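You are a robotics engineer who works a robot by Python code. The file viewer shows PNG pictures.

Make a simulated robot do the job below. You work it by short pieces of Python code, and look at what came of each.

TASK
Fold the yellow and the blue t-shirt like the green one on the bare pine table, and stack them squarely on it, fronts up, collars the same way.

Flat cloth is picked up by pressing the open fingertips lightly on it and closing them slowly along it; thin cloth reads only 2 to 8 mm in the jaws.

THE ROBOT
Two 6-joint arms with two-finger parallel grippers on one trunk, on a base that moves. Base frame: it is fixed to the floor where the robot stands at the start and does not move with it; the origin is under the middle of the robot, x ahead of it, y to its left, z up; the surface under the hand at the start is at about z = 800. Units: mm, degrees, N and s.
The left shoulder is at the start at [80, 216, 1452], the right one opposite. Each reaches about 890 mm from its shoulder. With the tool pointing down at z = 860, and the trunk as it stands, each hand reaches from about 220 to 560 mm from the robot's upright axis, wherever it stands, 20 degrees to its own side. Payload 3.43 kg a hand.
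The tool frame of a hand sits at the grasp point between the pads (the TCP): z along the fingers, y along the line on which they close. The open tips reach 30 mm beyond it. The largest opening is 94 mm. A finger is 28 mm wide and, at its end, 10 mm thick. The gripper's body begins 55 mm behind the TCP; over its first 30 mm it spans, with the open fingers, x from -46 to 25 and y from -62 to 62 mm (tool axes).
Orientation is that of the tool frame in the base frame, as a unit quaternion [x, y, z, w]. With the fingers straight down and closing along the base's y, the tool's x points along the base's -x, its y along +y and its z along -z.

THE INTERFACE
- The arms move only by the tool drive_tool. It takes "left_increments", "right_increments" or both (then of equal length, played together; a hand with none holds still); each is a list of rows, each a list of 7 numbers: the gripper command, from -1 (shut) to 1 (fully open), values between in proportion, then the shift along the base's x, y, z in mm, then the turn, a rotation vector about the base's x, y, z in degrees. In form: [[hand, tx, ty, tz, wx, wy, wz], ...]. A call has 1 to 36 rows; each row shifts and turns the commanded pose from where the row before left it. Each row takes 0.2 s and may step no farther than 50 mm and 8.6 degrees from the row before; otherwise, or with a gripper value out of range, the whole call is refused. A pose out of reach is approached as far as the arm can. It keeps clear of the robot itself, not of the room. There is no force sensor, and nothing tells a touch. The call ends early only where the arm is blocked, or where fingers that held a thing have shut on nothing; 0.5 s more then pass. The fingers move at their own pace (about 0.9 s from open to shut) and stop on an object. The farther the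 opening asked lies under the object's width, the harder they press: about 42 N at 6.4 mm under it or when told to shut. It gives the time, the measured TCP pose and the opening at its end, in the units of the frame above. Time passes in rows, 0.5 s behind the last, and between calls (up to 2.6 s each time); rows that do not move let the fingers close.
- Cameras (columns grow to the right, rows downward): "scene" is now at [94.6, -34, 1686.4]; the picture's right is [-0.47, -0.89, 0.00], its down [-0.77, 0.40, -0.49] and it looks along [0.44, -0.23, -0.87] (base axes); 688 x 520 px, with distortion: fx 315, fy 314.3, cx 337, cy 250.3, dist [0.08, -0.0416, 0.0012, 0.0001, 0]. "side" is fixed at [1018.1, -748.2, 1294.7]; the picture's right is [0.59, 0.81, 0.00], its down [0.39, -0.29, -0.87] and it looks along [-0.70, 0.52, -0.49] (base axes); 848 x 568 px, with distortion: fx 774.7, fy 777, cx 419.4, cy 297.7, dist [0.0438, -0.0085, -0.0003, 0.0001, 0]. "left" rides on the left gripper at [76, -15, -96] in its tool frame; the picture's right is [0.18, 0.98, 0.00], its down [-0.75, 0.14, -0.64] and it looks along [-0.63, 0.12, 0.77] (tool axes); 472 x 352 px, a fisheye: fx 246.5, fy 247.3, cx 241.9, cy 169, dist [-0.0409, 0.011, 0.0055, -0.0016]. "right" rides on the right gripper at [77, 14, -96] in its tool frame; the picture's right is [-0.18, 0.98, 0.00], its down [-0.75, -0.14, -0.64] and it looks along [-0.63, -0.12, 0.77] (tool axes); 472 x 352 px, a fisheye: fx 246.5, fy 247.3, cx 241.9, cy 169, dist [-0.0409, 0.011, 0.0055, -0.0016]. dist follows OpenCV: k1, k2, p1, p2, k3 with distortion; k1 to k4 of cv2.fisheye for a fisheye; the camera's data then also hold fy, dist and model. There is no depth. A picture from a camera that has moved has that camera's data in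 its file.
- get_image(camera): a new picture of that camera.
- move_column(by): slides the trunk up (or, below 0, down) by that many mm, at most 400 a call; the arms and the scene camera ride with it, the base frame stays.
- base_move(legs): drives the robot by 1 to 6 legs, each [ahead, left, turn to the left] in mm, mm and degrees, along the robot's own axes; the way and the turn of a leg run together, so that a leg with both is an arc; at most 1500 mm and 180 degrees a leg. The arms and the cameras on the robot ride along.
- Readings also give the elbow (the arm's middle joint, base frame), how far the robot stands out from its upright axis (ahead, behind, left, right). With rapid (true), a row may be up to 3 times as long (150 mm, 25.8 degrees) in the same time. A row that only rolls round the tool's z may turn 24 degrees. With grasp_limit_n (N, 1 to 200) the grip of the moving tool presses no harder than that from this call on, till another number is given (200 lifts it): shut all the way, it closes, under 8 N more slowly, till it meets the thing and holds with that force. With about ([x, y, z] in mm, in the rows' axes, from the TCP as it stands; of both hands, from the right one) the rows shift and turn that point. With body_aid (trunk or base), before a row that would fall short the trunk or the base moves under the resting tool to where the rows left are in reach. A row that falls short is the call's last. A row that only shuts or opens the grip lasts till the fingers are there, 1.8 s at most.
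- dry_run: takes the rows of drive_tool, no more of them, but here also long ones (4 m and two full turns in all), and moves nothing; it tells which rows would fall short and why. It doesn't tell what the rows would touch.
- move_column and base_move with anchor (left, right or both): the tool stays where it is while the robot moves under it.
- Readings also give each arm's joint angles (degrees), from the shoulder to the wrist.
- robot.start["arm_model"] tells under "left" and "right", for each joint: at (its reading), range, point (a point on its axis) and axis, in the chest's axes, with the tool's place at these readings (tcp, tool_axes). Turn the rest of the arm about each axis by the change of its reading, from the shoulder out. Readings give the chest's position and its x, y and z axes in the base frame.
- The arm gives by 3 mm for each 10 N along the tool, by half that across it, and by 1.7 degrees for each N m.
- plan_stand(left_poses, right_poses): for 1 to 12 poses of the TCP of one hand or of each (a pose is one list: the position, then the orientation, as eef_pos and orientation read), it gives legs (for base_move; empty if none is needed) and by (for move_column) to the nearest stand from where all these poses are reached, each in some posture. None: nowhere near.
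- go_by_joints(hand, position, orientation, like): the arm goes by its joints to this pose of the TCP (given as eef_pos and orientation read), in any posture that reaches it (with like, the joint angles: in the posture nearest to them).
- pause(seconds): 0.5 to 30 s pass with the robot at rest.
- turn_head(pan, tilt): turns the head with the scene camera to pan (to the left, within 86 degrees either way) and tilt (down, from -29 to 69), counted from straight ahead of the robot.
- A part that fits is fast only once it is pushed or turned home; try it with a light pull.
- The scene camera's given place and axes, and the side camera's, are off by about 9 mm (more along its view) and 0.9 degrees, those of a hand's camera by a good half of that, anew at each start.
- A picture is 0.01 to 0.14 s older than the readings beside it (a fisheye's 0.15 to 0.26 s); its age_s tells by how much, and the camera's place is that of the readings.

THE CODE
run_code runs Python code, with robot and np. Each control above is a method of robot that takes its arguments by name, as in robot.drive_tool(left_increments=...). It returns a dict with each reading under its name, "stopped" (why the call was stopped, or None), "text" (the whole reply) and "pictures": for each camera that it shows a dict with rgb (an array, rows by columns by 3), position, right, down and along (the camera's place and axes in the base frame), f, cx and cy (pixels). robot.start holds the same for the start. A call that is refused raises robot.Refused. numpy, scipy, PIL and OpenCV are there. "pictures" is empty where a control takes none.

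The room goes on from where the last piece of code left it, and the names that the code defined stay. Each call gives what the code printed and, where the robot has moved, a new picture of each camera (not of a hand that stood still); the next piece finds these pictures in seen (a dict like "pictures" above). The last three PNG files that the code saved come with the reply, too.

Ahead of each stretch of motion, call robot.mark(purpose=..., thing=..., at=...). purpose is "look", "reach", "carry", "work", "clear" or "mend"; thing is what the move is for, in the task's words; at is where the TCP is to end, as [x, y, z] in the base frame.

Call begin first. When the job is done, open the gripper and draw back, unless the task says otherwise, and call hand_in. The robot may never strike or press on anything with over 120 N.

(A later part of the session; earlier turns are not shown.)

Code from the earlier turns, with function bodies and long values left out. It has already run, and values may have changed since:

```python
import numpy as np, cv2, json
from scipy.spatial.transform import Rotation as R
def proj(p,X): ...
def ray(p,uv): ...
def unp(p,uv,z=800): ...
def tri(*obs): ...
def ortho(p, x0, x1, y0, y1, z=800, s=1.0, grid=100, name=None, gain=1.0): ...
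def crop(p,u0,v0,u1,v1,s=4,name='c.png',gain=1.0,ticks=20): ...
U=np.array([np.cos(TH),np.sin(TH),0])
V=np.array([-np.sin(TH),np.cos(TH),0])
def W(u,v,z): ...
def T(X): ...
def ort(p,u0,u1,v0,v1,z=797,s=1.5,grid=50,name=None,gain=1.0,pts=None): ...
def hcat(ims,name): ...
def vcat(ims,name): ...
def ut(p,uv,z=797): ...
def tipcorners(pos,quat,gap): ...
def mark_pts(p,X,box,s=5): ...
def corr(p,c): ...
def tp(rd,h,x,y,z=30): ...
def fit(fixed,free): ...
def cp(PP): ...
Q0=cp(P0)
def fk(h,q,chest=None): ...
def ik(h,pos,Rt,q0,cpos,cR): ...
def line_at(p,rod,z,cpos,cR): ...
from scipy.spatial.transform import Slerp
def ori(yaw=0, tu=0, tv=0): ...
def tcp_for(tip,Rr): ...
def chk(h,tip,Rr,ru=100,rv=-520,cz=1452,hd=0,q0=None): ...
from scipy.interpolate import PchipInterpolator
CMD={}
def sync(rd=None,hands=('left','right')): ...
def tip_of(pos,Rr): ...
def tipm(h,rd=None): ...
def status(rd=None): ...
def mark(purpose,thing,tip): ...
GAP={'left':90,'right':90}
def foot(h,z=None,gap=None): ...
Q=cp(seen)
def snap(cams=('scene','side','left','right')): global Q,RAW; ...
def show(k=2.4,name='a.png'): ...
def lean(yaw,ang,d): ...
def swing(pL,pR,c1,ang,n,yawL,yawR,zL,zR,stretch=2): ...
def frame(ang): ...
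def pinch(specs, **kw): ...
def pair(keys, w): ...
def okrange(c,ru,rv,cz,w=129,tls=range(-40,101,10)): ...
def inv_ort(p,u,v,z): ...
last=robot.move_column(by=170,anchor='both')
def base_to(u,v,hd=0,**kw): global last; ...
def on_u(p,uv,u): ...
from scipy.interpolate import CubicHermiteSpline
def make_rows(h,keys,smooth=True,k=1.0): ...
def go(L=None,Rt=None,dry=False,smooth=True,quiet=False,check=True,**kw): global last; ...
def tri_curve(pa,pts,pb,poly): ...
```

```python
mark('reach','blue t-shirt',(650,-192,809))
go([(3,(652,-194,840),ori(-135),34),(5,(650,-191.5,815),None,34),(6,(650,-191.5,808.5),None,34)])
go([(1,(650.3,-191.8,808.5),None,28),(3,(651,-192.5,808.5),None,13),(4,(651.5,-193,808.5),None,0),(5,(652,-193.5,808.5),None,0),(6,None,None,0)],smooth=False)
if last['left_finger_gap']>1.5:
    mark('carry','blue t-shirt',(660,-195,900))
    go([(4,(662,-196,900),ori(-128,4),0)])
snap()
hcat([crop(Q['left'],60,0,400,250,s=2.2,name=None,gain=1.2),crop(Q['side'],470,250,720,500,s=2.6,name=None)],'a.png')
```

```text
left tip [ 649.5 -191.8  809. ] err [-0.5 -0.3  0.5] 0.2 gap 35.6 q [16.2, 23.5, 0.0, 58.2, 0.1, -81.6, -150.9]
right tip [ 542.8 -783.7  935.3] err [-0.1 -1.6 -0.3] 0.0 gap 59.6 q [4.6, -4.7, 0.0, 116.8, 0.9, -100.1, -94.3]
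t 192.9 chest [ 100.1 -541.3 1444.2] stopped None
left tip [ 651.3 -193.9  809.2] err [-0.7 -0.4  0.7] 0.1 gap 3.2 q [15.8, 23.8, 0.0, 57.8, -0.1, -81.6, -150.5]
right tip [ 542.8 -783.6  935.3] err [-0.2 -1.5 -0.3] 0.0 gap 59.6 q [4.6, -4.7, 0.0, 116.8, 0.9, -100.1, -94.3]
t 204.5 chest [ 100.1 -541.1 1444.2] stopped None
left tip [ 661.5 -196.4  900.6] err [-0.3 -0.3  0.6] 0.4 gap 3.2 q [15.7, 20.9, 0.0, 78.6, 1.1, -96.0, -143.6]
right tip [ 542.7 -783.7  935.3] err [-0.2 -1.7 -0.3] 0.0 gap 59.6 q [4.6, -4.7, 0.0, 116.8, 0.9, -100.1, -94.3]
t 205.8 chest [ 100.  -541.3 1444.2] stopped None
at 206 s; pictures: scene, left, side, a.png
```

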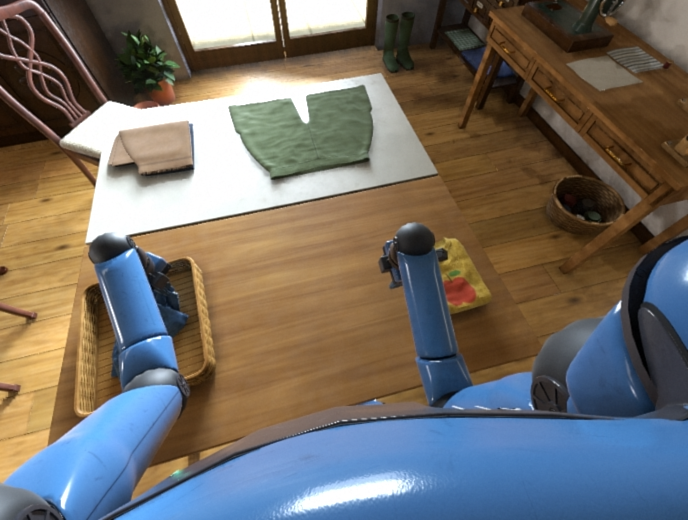

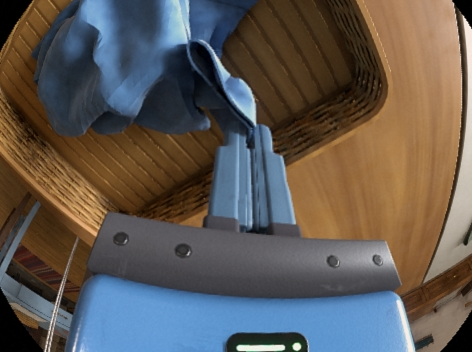

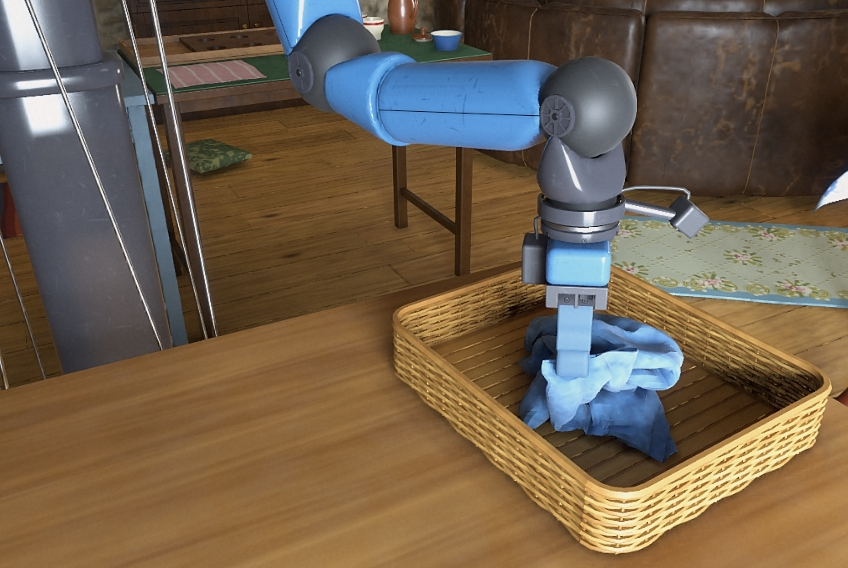

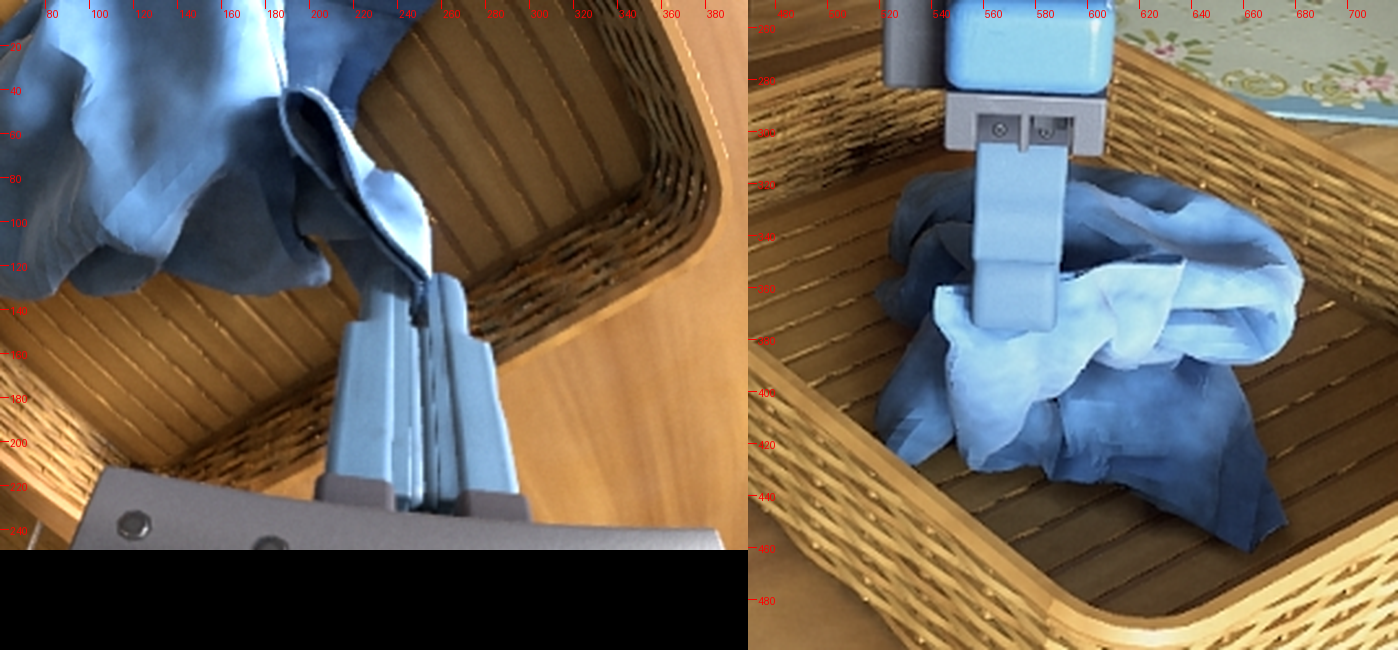

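```python
mark('carry','blue t-shirt',(690,-180,1400))
go([(5,(655,-170,1030),ori(-115,24),0),(10,(660,-160,1200),ori(-100,48),0),(16,(680,-170,1400),ori(-90,76),0)])
```

```text
left tip [ 679.8 -171.1 1400.9] err [-0.2 -1.1  0.9] 0.2 gap 3.2 q [29.9, 31.0, 0.0, 138.6, 28.8, -95.0, -95.3]
right tip [ 542.8 -783.7  935.2] err [-0.1 -1.6 -0.4] 0.0 gap 59.6 q [4.6, -4.7, 0.0, 116.8, 0.9, -100.1, -94.3]
t 209.6 chest [ 100.2 -541.3 1444.2] stopped None
at 210 s; pictures: scene, left, side
```

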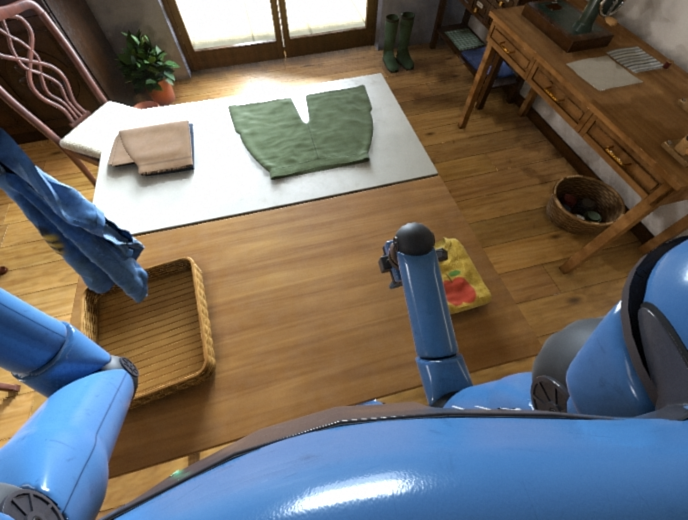

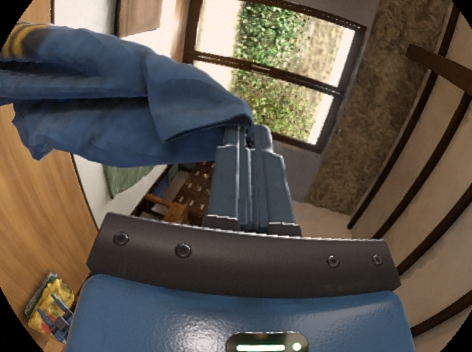

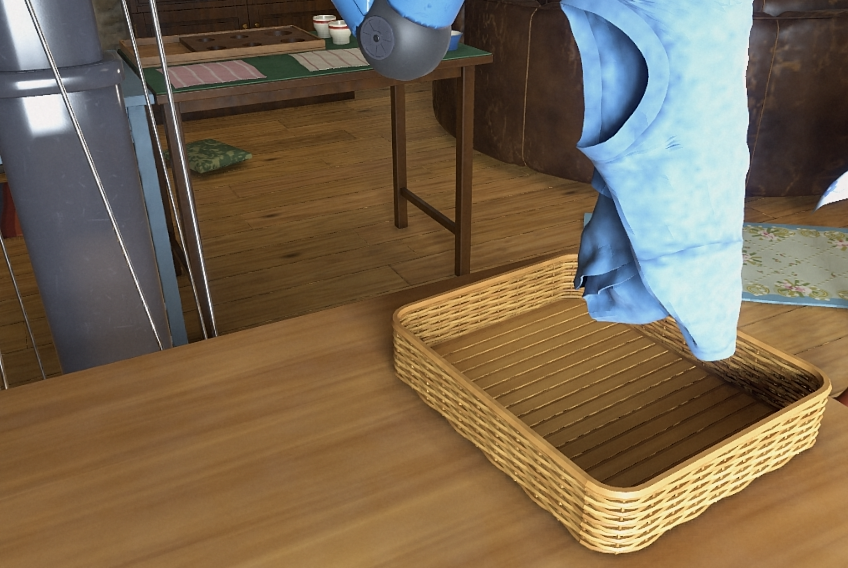

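```python
def dirv(a): return (np.cos(np.radians(a)),np.sin(np.radians(a)))
mark('carry','blue t-shirt',(630,-370,1385))
go([(9,(630,-370,1385),lean(-90-60,76,dirv(-60)),0)],[(9,(470,-960,990),ori(90,25),40)])
```

```text
left tip [ 629.6 -370.4 1385.3] err [-0.4 -0.4  0.3] 0.2 gap 3.2 q [24.6, 32.1, 0.0, 127.7, 80.0, -101.2, -110.7]
right tip [ 469.9 -961.5  990. ] err [-0.1 -1.4  0. ] 0.3 gap 41.6 q [46.7, -8.3, 0.0, 127.5, 18.2, -100.9, -130.7]
t 212.4 chest [ 100.2 -540.9 1444.2] stopped None
at 213 s; pictures: scene, right, left, side
```

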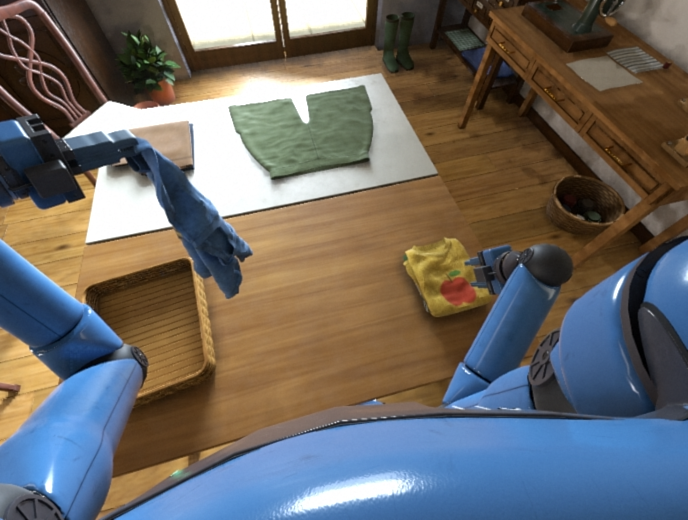

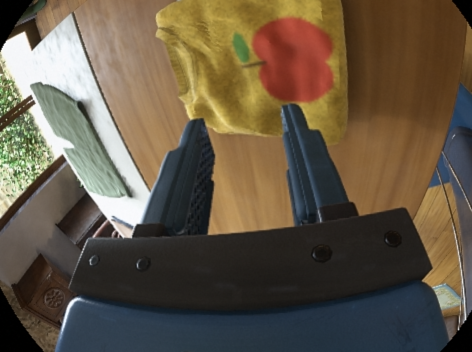

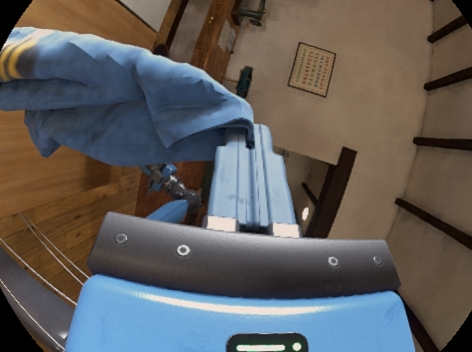

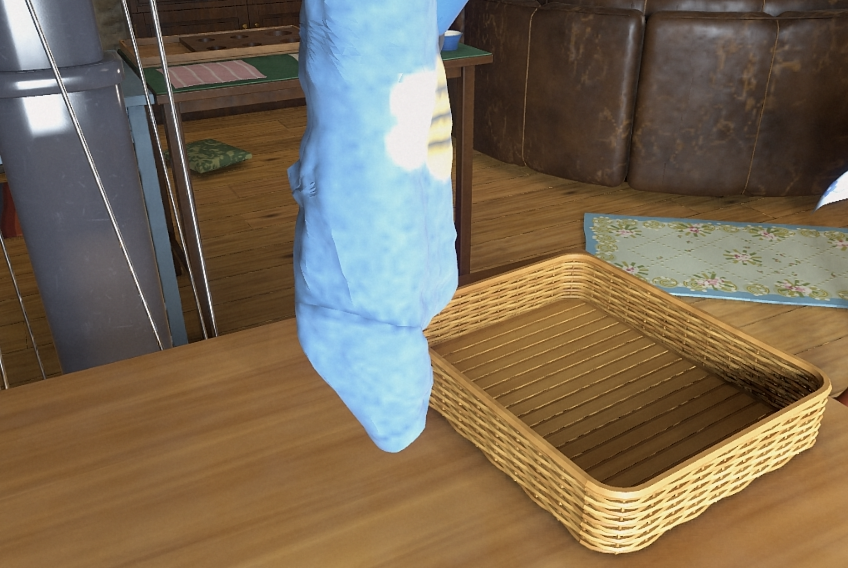

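```python
snap()
hcat([crop(Q['scene'],110,120,270,310,s=5,name=None,gain=1.6),crop(Q['side'],270,0,480,470,s=2,name=None)],'a.png')
crop(Q['left'],0,0,270,200,s=4.5,name='b.png',gain=1.3)
for a in[(395,450),(292,168),(300,310)]:
    for b in[(232,296),(250,253),(238,262),(200,272)]:
        X,e=tri((Q['side'],a),(Q['scene'],b)); print(a,b,T(X),e)
```

```text
(395, 450) (232, 296) [ 627.  -353.1  846.4] [5.5, 5.5]
(395, 450) (250, 253) [ 714.4 -412.1  922.9] [13.7, 13.7]
(395, 450) (238, 262) [ 696.9 -388.9  909.1] [1.4, 1.4]
(395, 450) (200, 272) [ 678.3 -334.9  906.8] [48.9, 48.9]
(292, 168) (232, 296) [ 513.6 -399.2 1076.1] [5.7, 5.7]
(292, 168) (250, 253) [ 596.7 -438.3 1103. ] [18.9, 18.9]
(292, 168) (238, 262) [ 579.1 -421.5 1098.9] [7.6, 7.6]
(292, 168) (200, 272) [ 558.6 -381.4 1103.4] [27.7, 27.7]
(300, 310) (232, 296) [ 559.9 -396.2  972.8] [16.8, 16.8]
(300, 310) (250, 253) [ 646.3 -440.5 1018.6] [1.7, 1.7]
(300, 310) (238, 262) [ 628.6 -421.8 1011.2] [11.8, 11.8]
(300, 310) (200, 272) [ 609.4 -377.4 1015.1] [53.0, 53.0]
at 216 s; pictures: a.png, b.png
```

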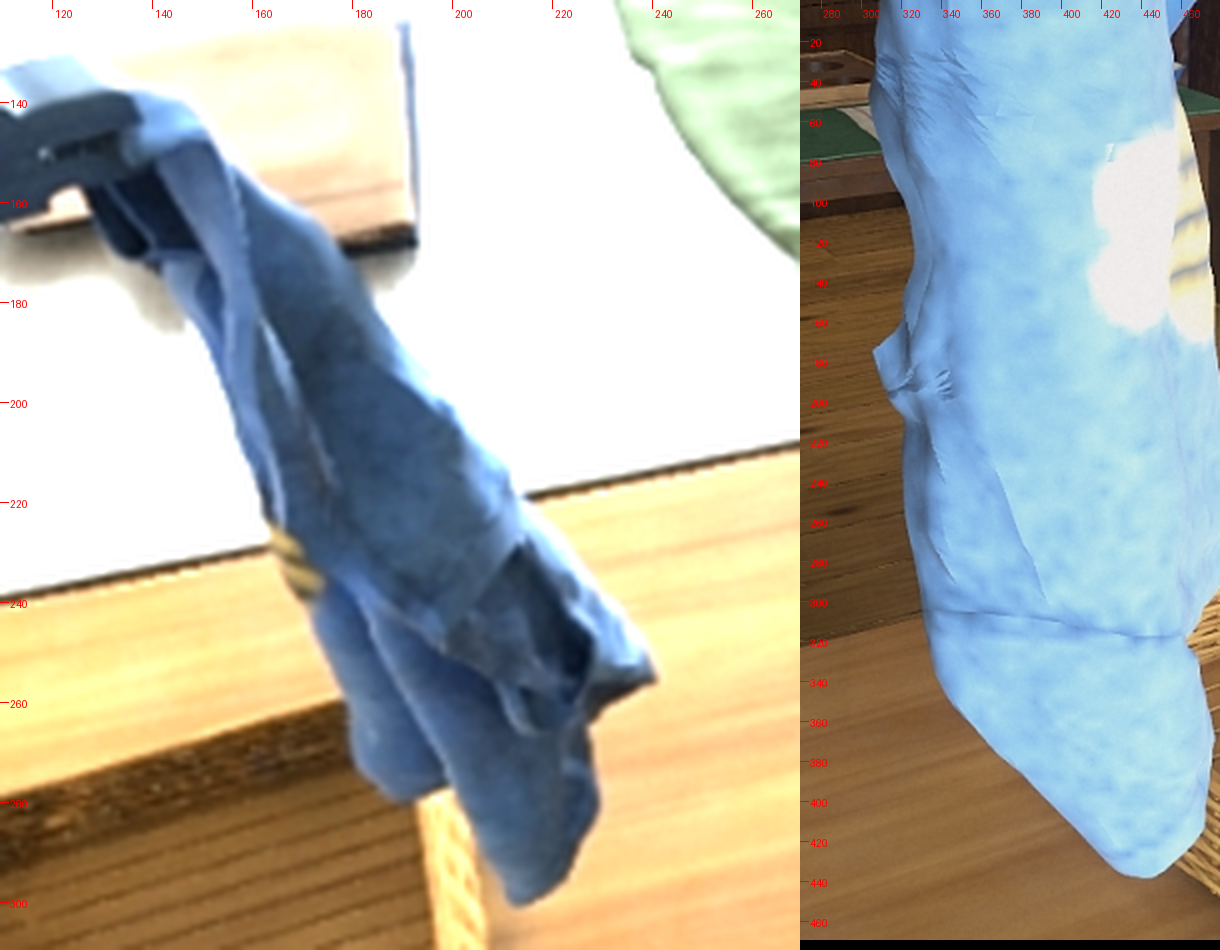

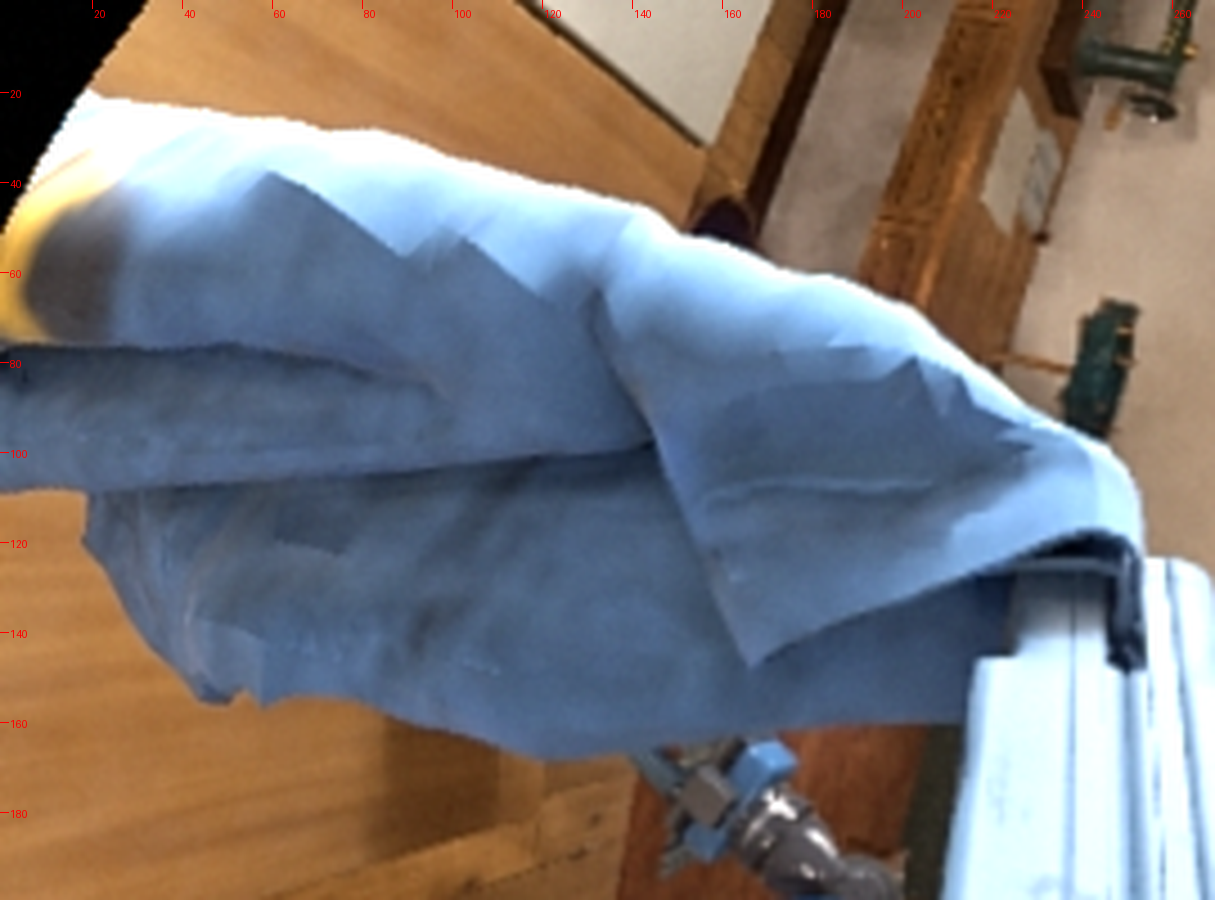

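```python
mark('carry','blue t-shirt',(570,-785,840))
def hl(a,tl): return lean(-90+a,tl,dirv(a))
go([(4,(615,-420,1350),hl(-85,76),0),(9,(595,-520,1215),hl(-102,68),0),(14,(580,-645,1040),hl(-105,56),0),(20,(570,-785,845),hl(-100,42),0)])
snap()
ort(Q['scene'],350,900,-900,-200,z=815,s=1.8,name='a.png',gain=1.25)
```

```text
Traceback (most recent call last):
  File "code78", line 4, in <module>
    go([(4,(615,-420,1350),hl(-85,76),0),(9,(595,-520,1215),hl(-102,68),0),(14,(580,-645,1040),hl(-105,56),0),(20,(570,-785,845),hl(-100,42),0)])
    ~~^^^^^^^^^^^^^^^^^^^^^^^^^^^^^^^^^^^^^^^^^^^^^^^^^^^^^^^^^^^^^^^^^^^^^^^^^^^^^^^^^^^^^^^^^^^^^^^^^^^^^^^^^^^^^^^^^^^^^^^^^^^^^^^^^^^^^^^^^^^
  File "code72", line 35, in go
    if 'would fall short' in txt: raise RuntimeError(txt)
                                  ^^^^^^^^^^^^^^^^^^^^^^^
RuntimeError: left hand would fall short: row 20 (row 20: joint 6 at its end (1 is at the shoulder); short by 10.0 mm and 1.0 degrees; another posture of the arm reaches the last pose; with body_aid the robot looks for a place from which the rows are in reach)
at 216 s; pictures: scene, side
```

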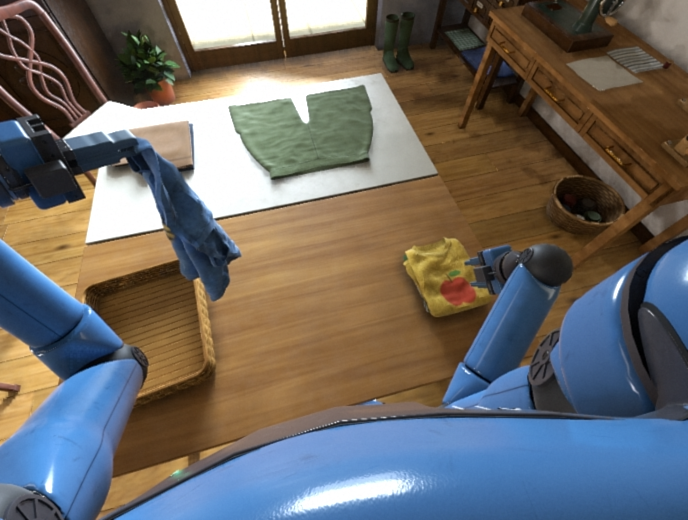

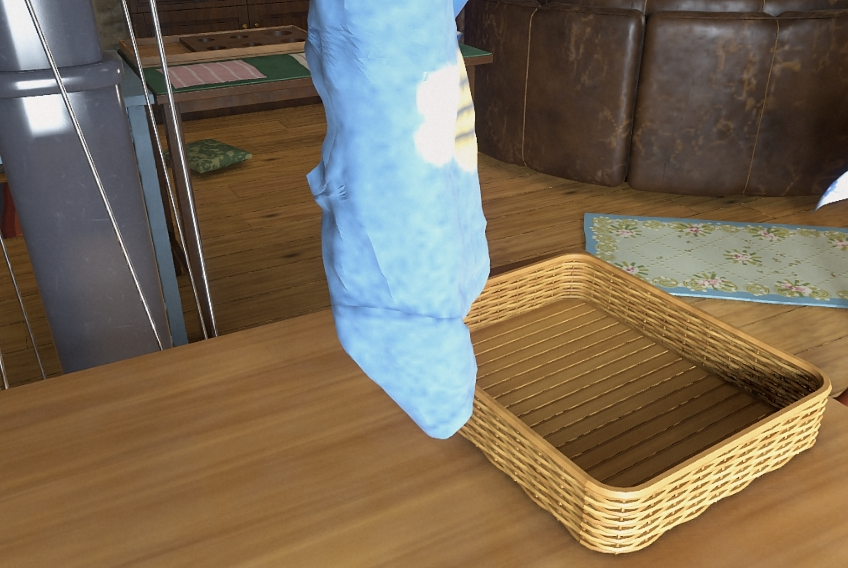

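```python
go([(6,(612,-410,1375),hl(-92,76),0),(11,(595,-505,1225),hl(-104,68),0),(16,(580,-640,1045),hl(-100,56),0),(22,(570,-785,845),hl(-85,42),0)])
snap()
ort(Q['scene'],350,900,-900,-200,z=815,s=1.8,name='a.png',gain=1.25)
```

```text
Traceback (most recent call last):
  File "code79", line 2, in <module>
    go([(6,(612,-410,1375),hl(-92,76),0),(11,(595,-505,1225),hl(-104,68),0),(16,(580,-640,1045),hl(-100,56),0),(22,(570,-785,845),hl(-85,42),0)])
    ~~^^^^^^^^^^^^^^^^^^^^^^^^^^^^^^^^^^^^^^^^^^^^^^^^^^^^^^^^^^^^^^^^^^^^^^^^^^^^^^^^^^^^^^^^^^^^^^^^^^^^^^^^^^^^^^^^^^^^^^^^^^^^^^^^^^^^^^^^^^^
  File "code72", line 35, in go
    if 'would fall short' in txt: raise RuntimeError(txt)
                                  ^^^^^^^^^^^^^^^^^^^^^^^
RuntimeError: left hand would fall short: row 9, 11 (row 9: joint 5 at its end (1 is at the shoulder); short by 30.0 mm and 3.0 degrees; another posture of the arm reaches the last pose; with body_aid the robot looks for a place from which the rows are in reach)
at 216 s; pictures: scene, side
```

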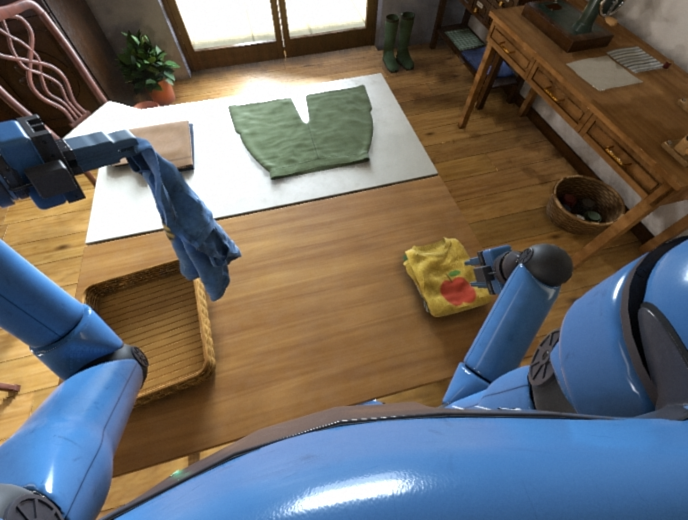

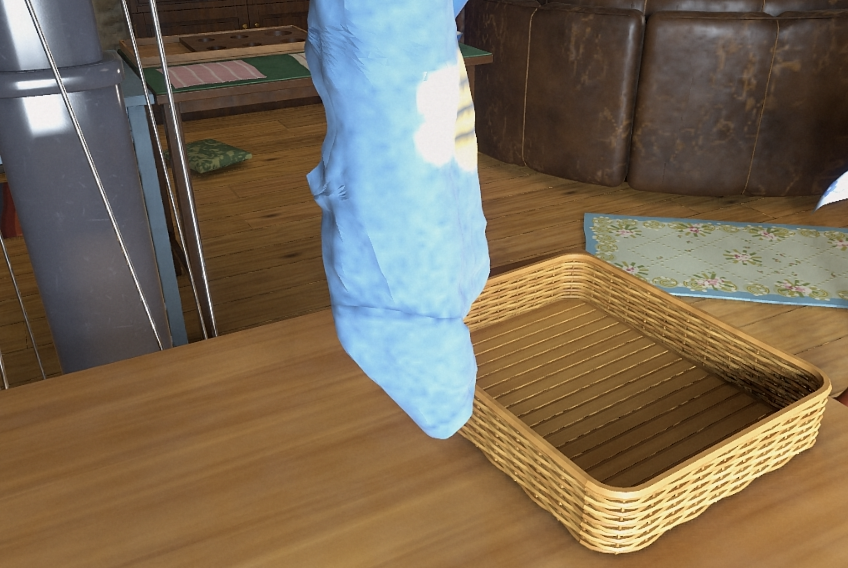

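```python
go([(6,(612,-415,1375),hl(-88,78),0),(11,(595,-510,1225),hl(-97,74),0),(16,(580,-642,1045),hl(-98,60),0),(22,(570,-785,845),hl(-85,42),0)])
snap()
ort(Q['scene'],350,900,-900,-200,z=815,s=1.8,name='a.png',gain=1.25)
```

```text
left tip [ 569.  -785.9  844.6] err [-0.9 -1.  -0.4] 0.3 gap 3.2 q [-38.8, 24.0, 0.0, 52.7, 37.9, -51.6, -153.7]
right tip [ 470.1 -962.1  989.6] err [ 0.1 -2.  -0.4] 0.2 gap 41.6 q [46.7, -8.3, 0.0, 127.5, 18.1, -100.9, -130.7]
t 220.4 chest [ 100.3 -542.1 1444.2] stopped None
at 221 s; pictures: scene, left, side, a.png
```

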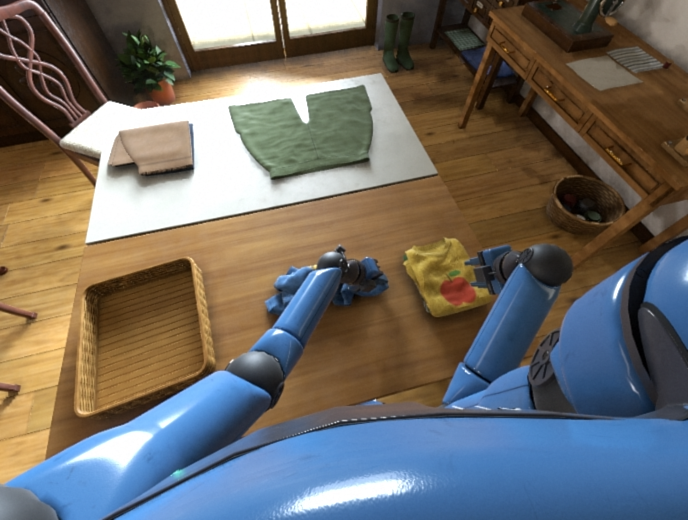

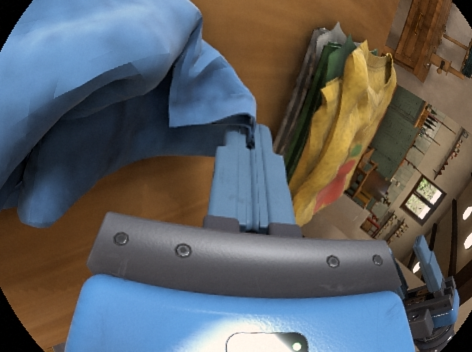

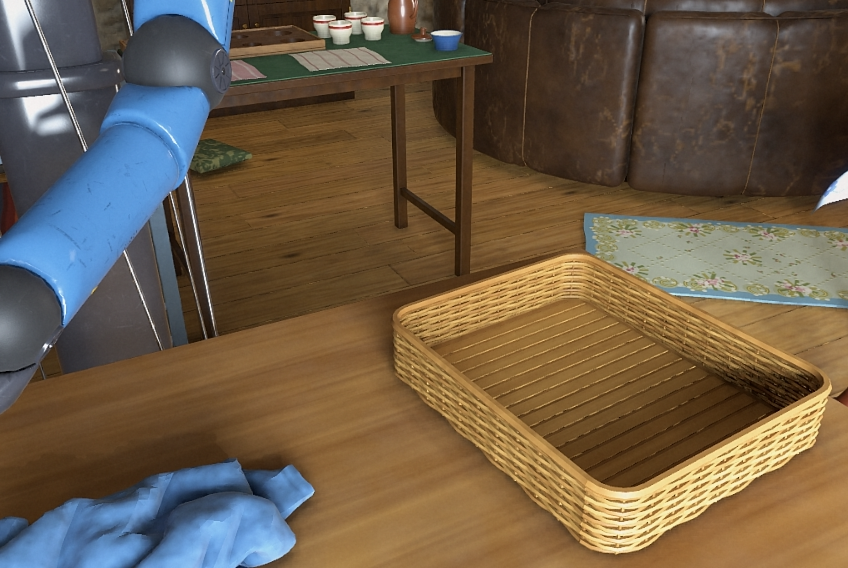

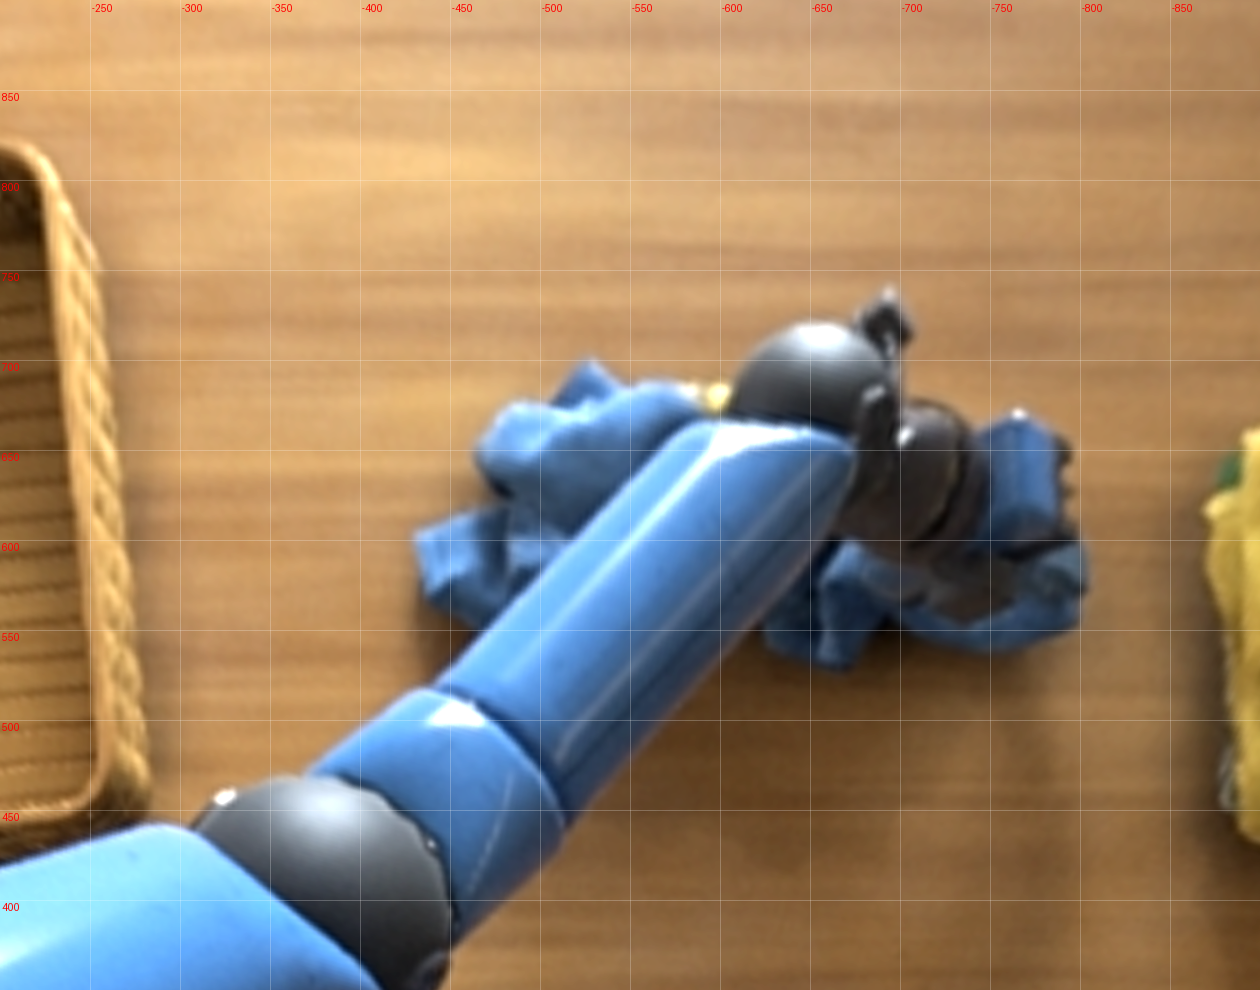

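```python
mark('clear','blue t-shirt',(600,-420,950))
go([(2,(570,-800,826),hl(-85,32),0),(4,(570,-803,826),hl(-85,30),24),(7,(572,-805,890),hl(-82,24),30),(17,(620,-470,960),ori(-90,8),40)])
snap()
ort(Q['scene'],450,800,-880,-380,z=820,s=2.6,name='a.png',gain=1.4)
crop(Q['left'],60,0,420,250,s=3.5,name='b.png',gain=1.2)
```

```text
left tip [ 620.1 -470.1  960.6] err [ 0.2 -0.1  0.6] 0.3 gap 39.2 q [-19.3, 14.3, 0.0, 98.9, -2.6, -105.8, -71.7]
right tip [ 469.9 -961.6  989.9] err [ 0.  -1.5 -0.1] 0.3 gap 41.6 q [46.7, -8.3, 0.0, 127.5, 18.1, -100.9, -130.7]
t 225.6 chest [ 100.3 -541.3 1444.2] stopped None
at 226 s; pictures: scene, left, side, a.png, b.png
```

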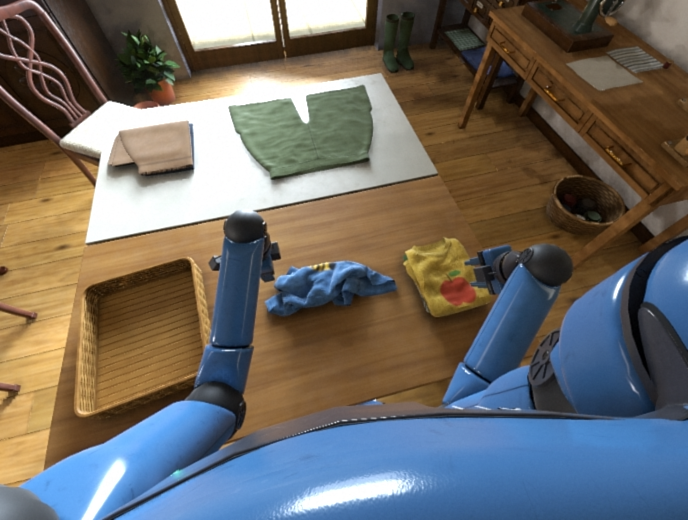

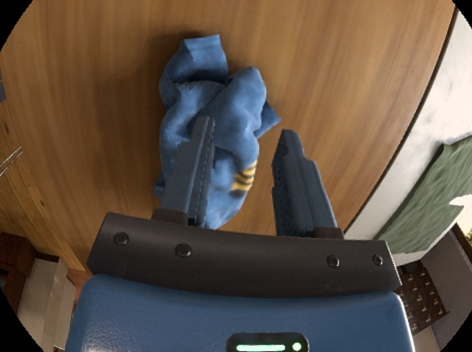

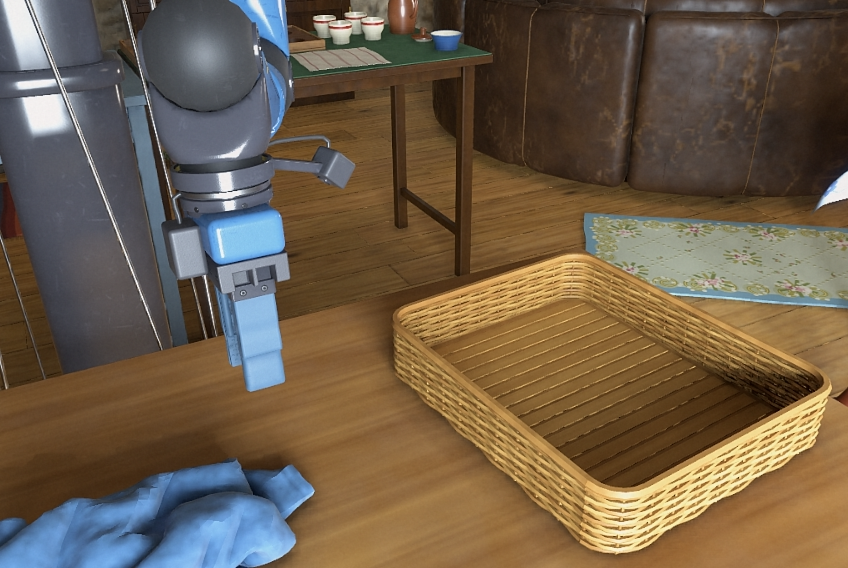

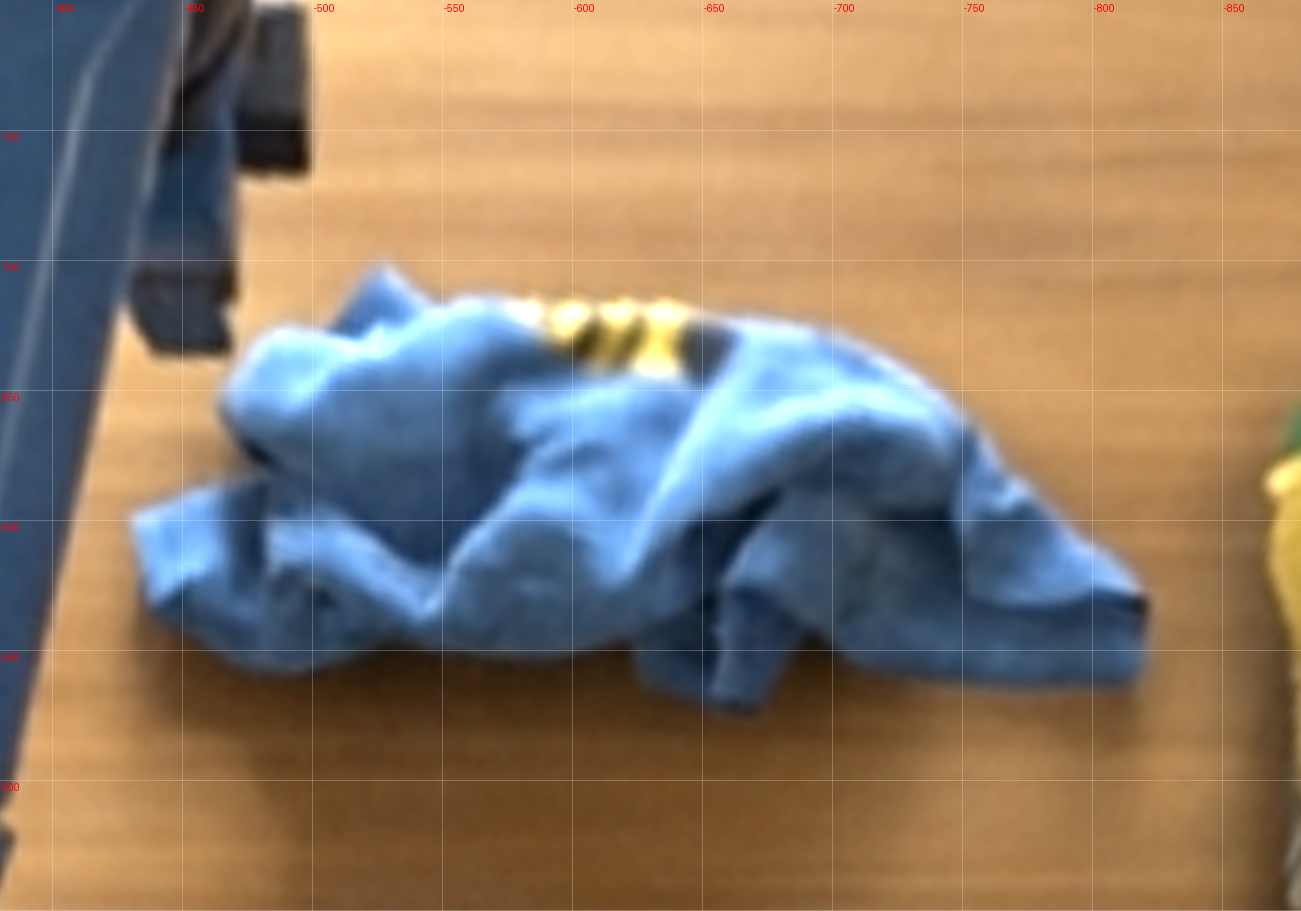

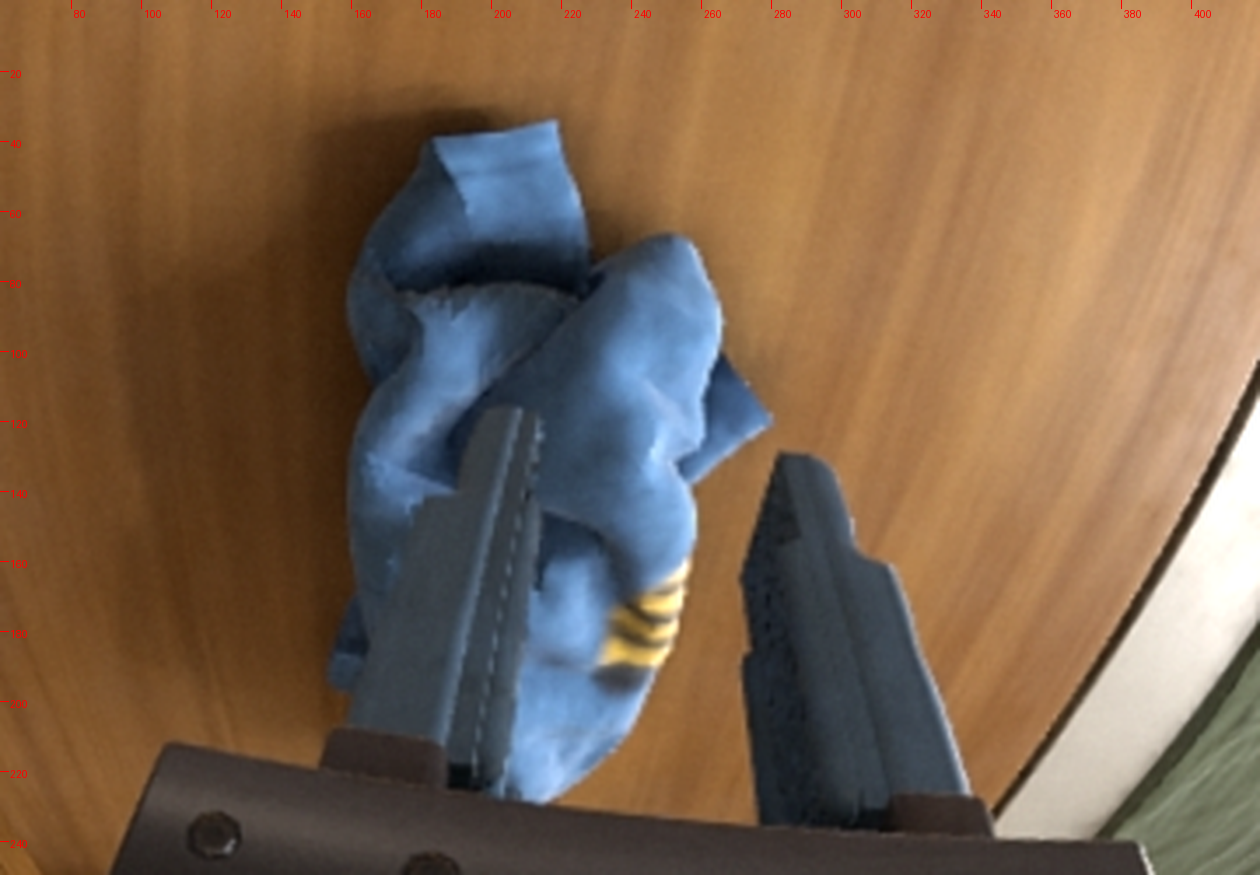

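```python
mark('reach','blue t-shirt',(693,-527,850))
L=[(6,(675,-505,920),ori(-138,8),44),(12,(694,-527,862),ori(-178,8),46)]
Rr_=[(6,(520,-850,930),ori(90,10),38),(11,(548,-800,850),ori(90,2),38)]
go(L,Rr_)
snap()
hcat([ort(Q['left'],620,760,-600,-460,z=806,s=4.6,grid=20,gain=1.1,pts=foot('left')),ort(Q['right'],480,660,-860,-660,z=812,s=3.6,grid=20,gain=1.3,pts=foot('right'))],'a.png')
hcat([crop(Q['left'],120,30,380,250,s=2.7,name=None,gain=1.1),crop(Q['right'],110,20,370,240,s=2.7,name=None,gain=1.2)],'b.png')
```

```text
left tip [ 693.9 -527.3  861.6] err [-0.1 -0.3 -0.4] 0.1 gap 46.0 q [-22.6, 28.4, 0.0, 59.6, -3.2, -80.5, -154.9]
right tip [ 548.4 -801.   849.6] err [ 0.4 -1.1 -0.4] 0.3 gap 38.8 q [6.9, 1.0, 0.0, 96.0, 0.4, -95.0, -96.9]
t 228.9 chest [ 100.2 -541.2 1444.2] stopped None
at 229 s; pictures: scene, right, left, side, a.png, b.png
```

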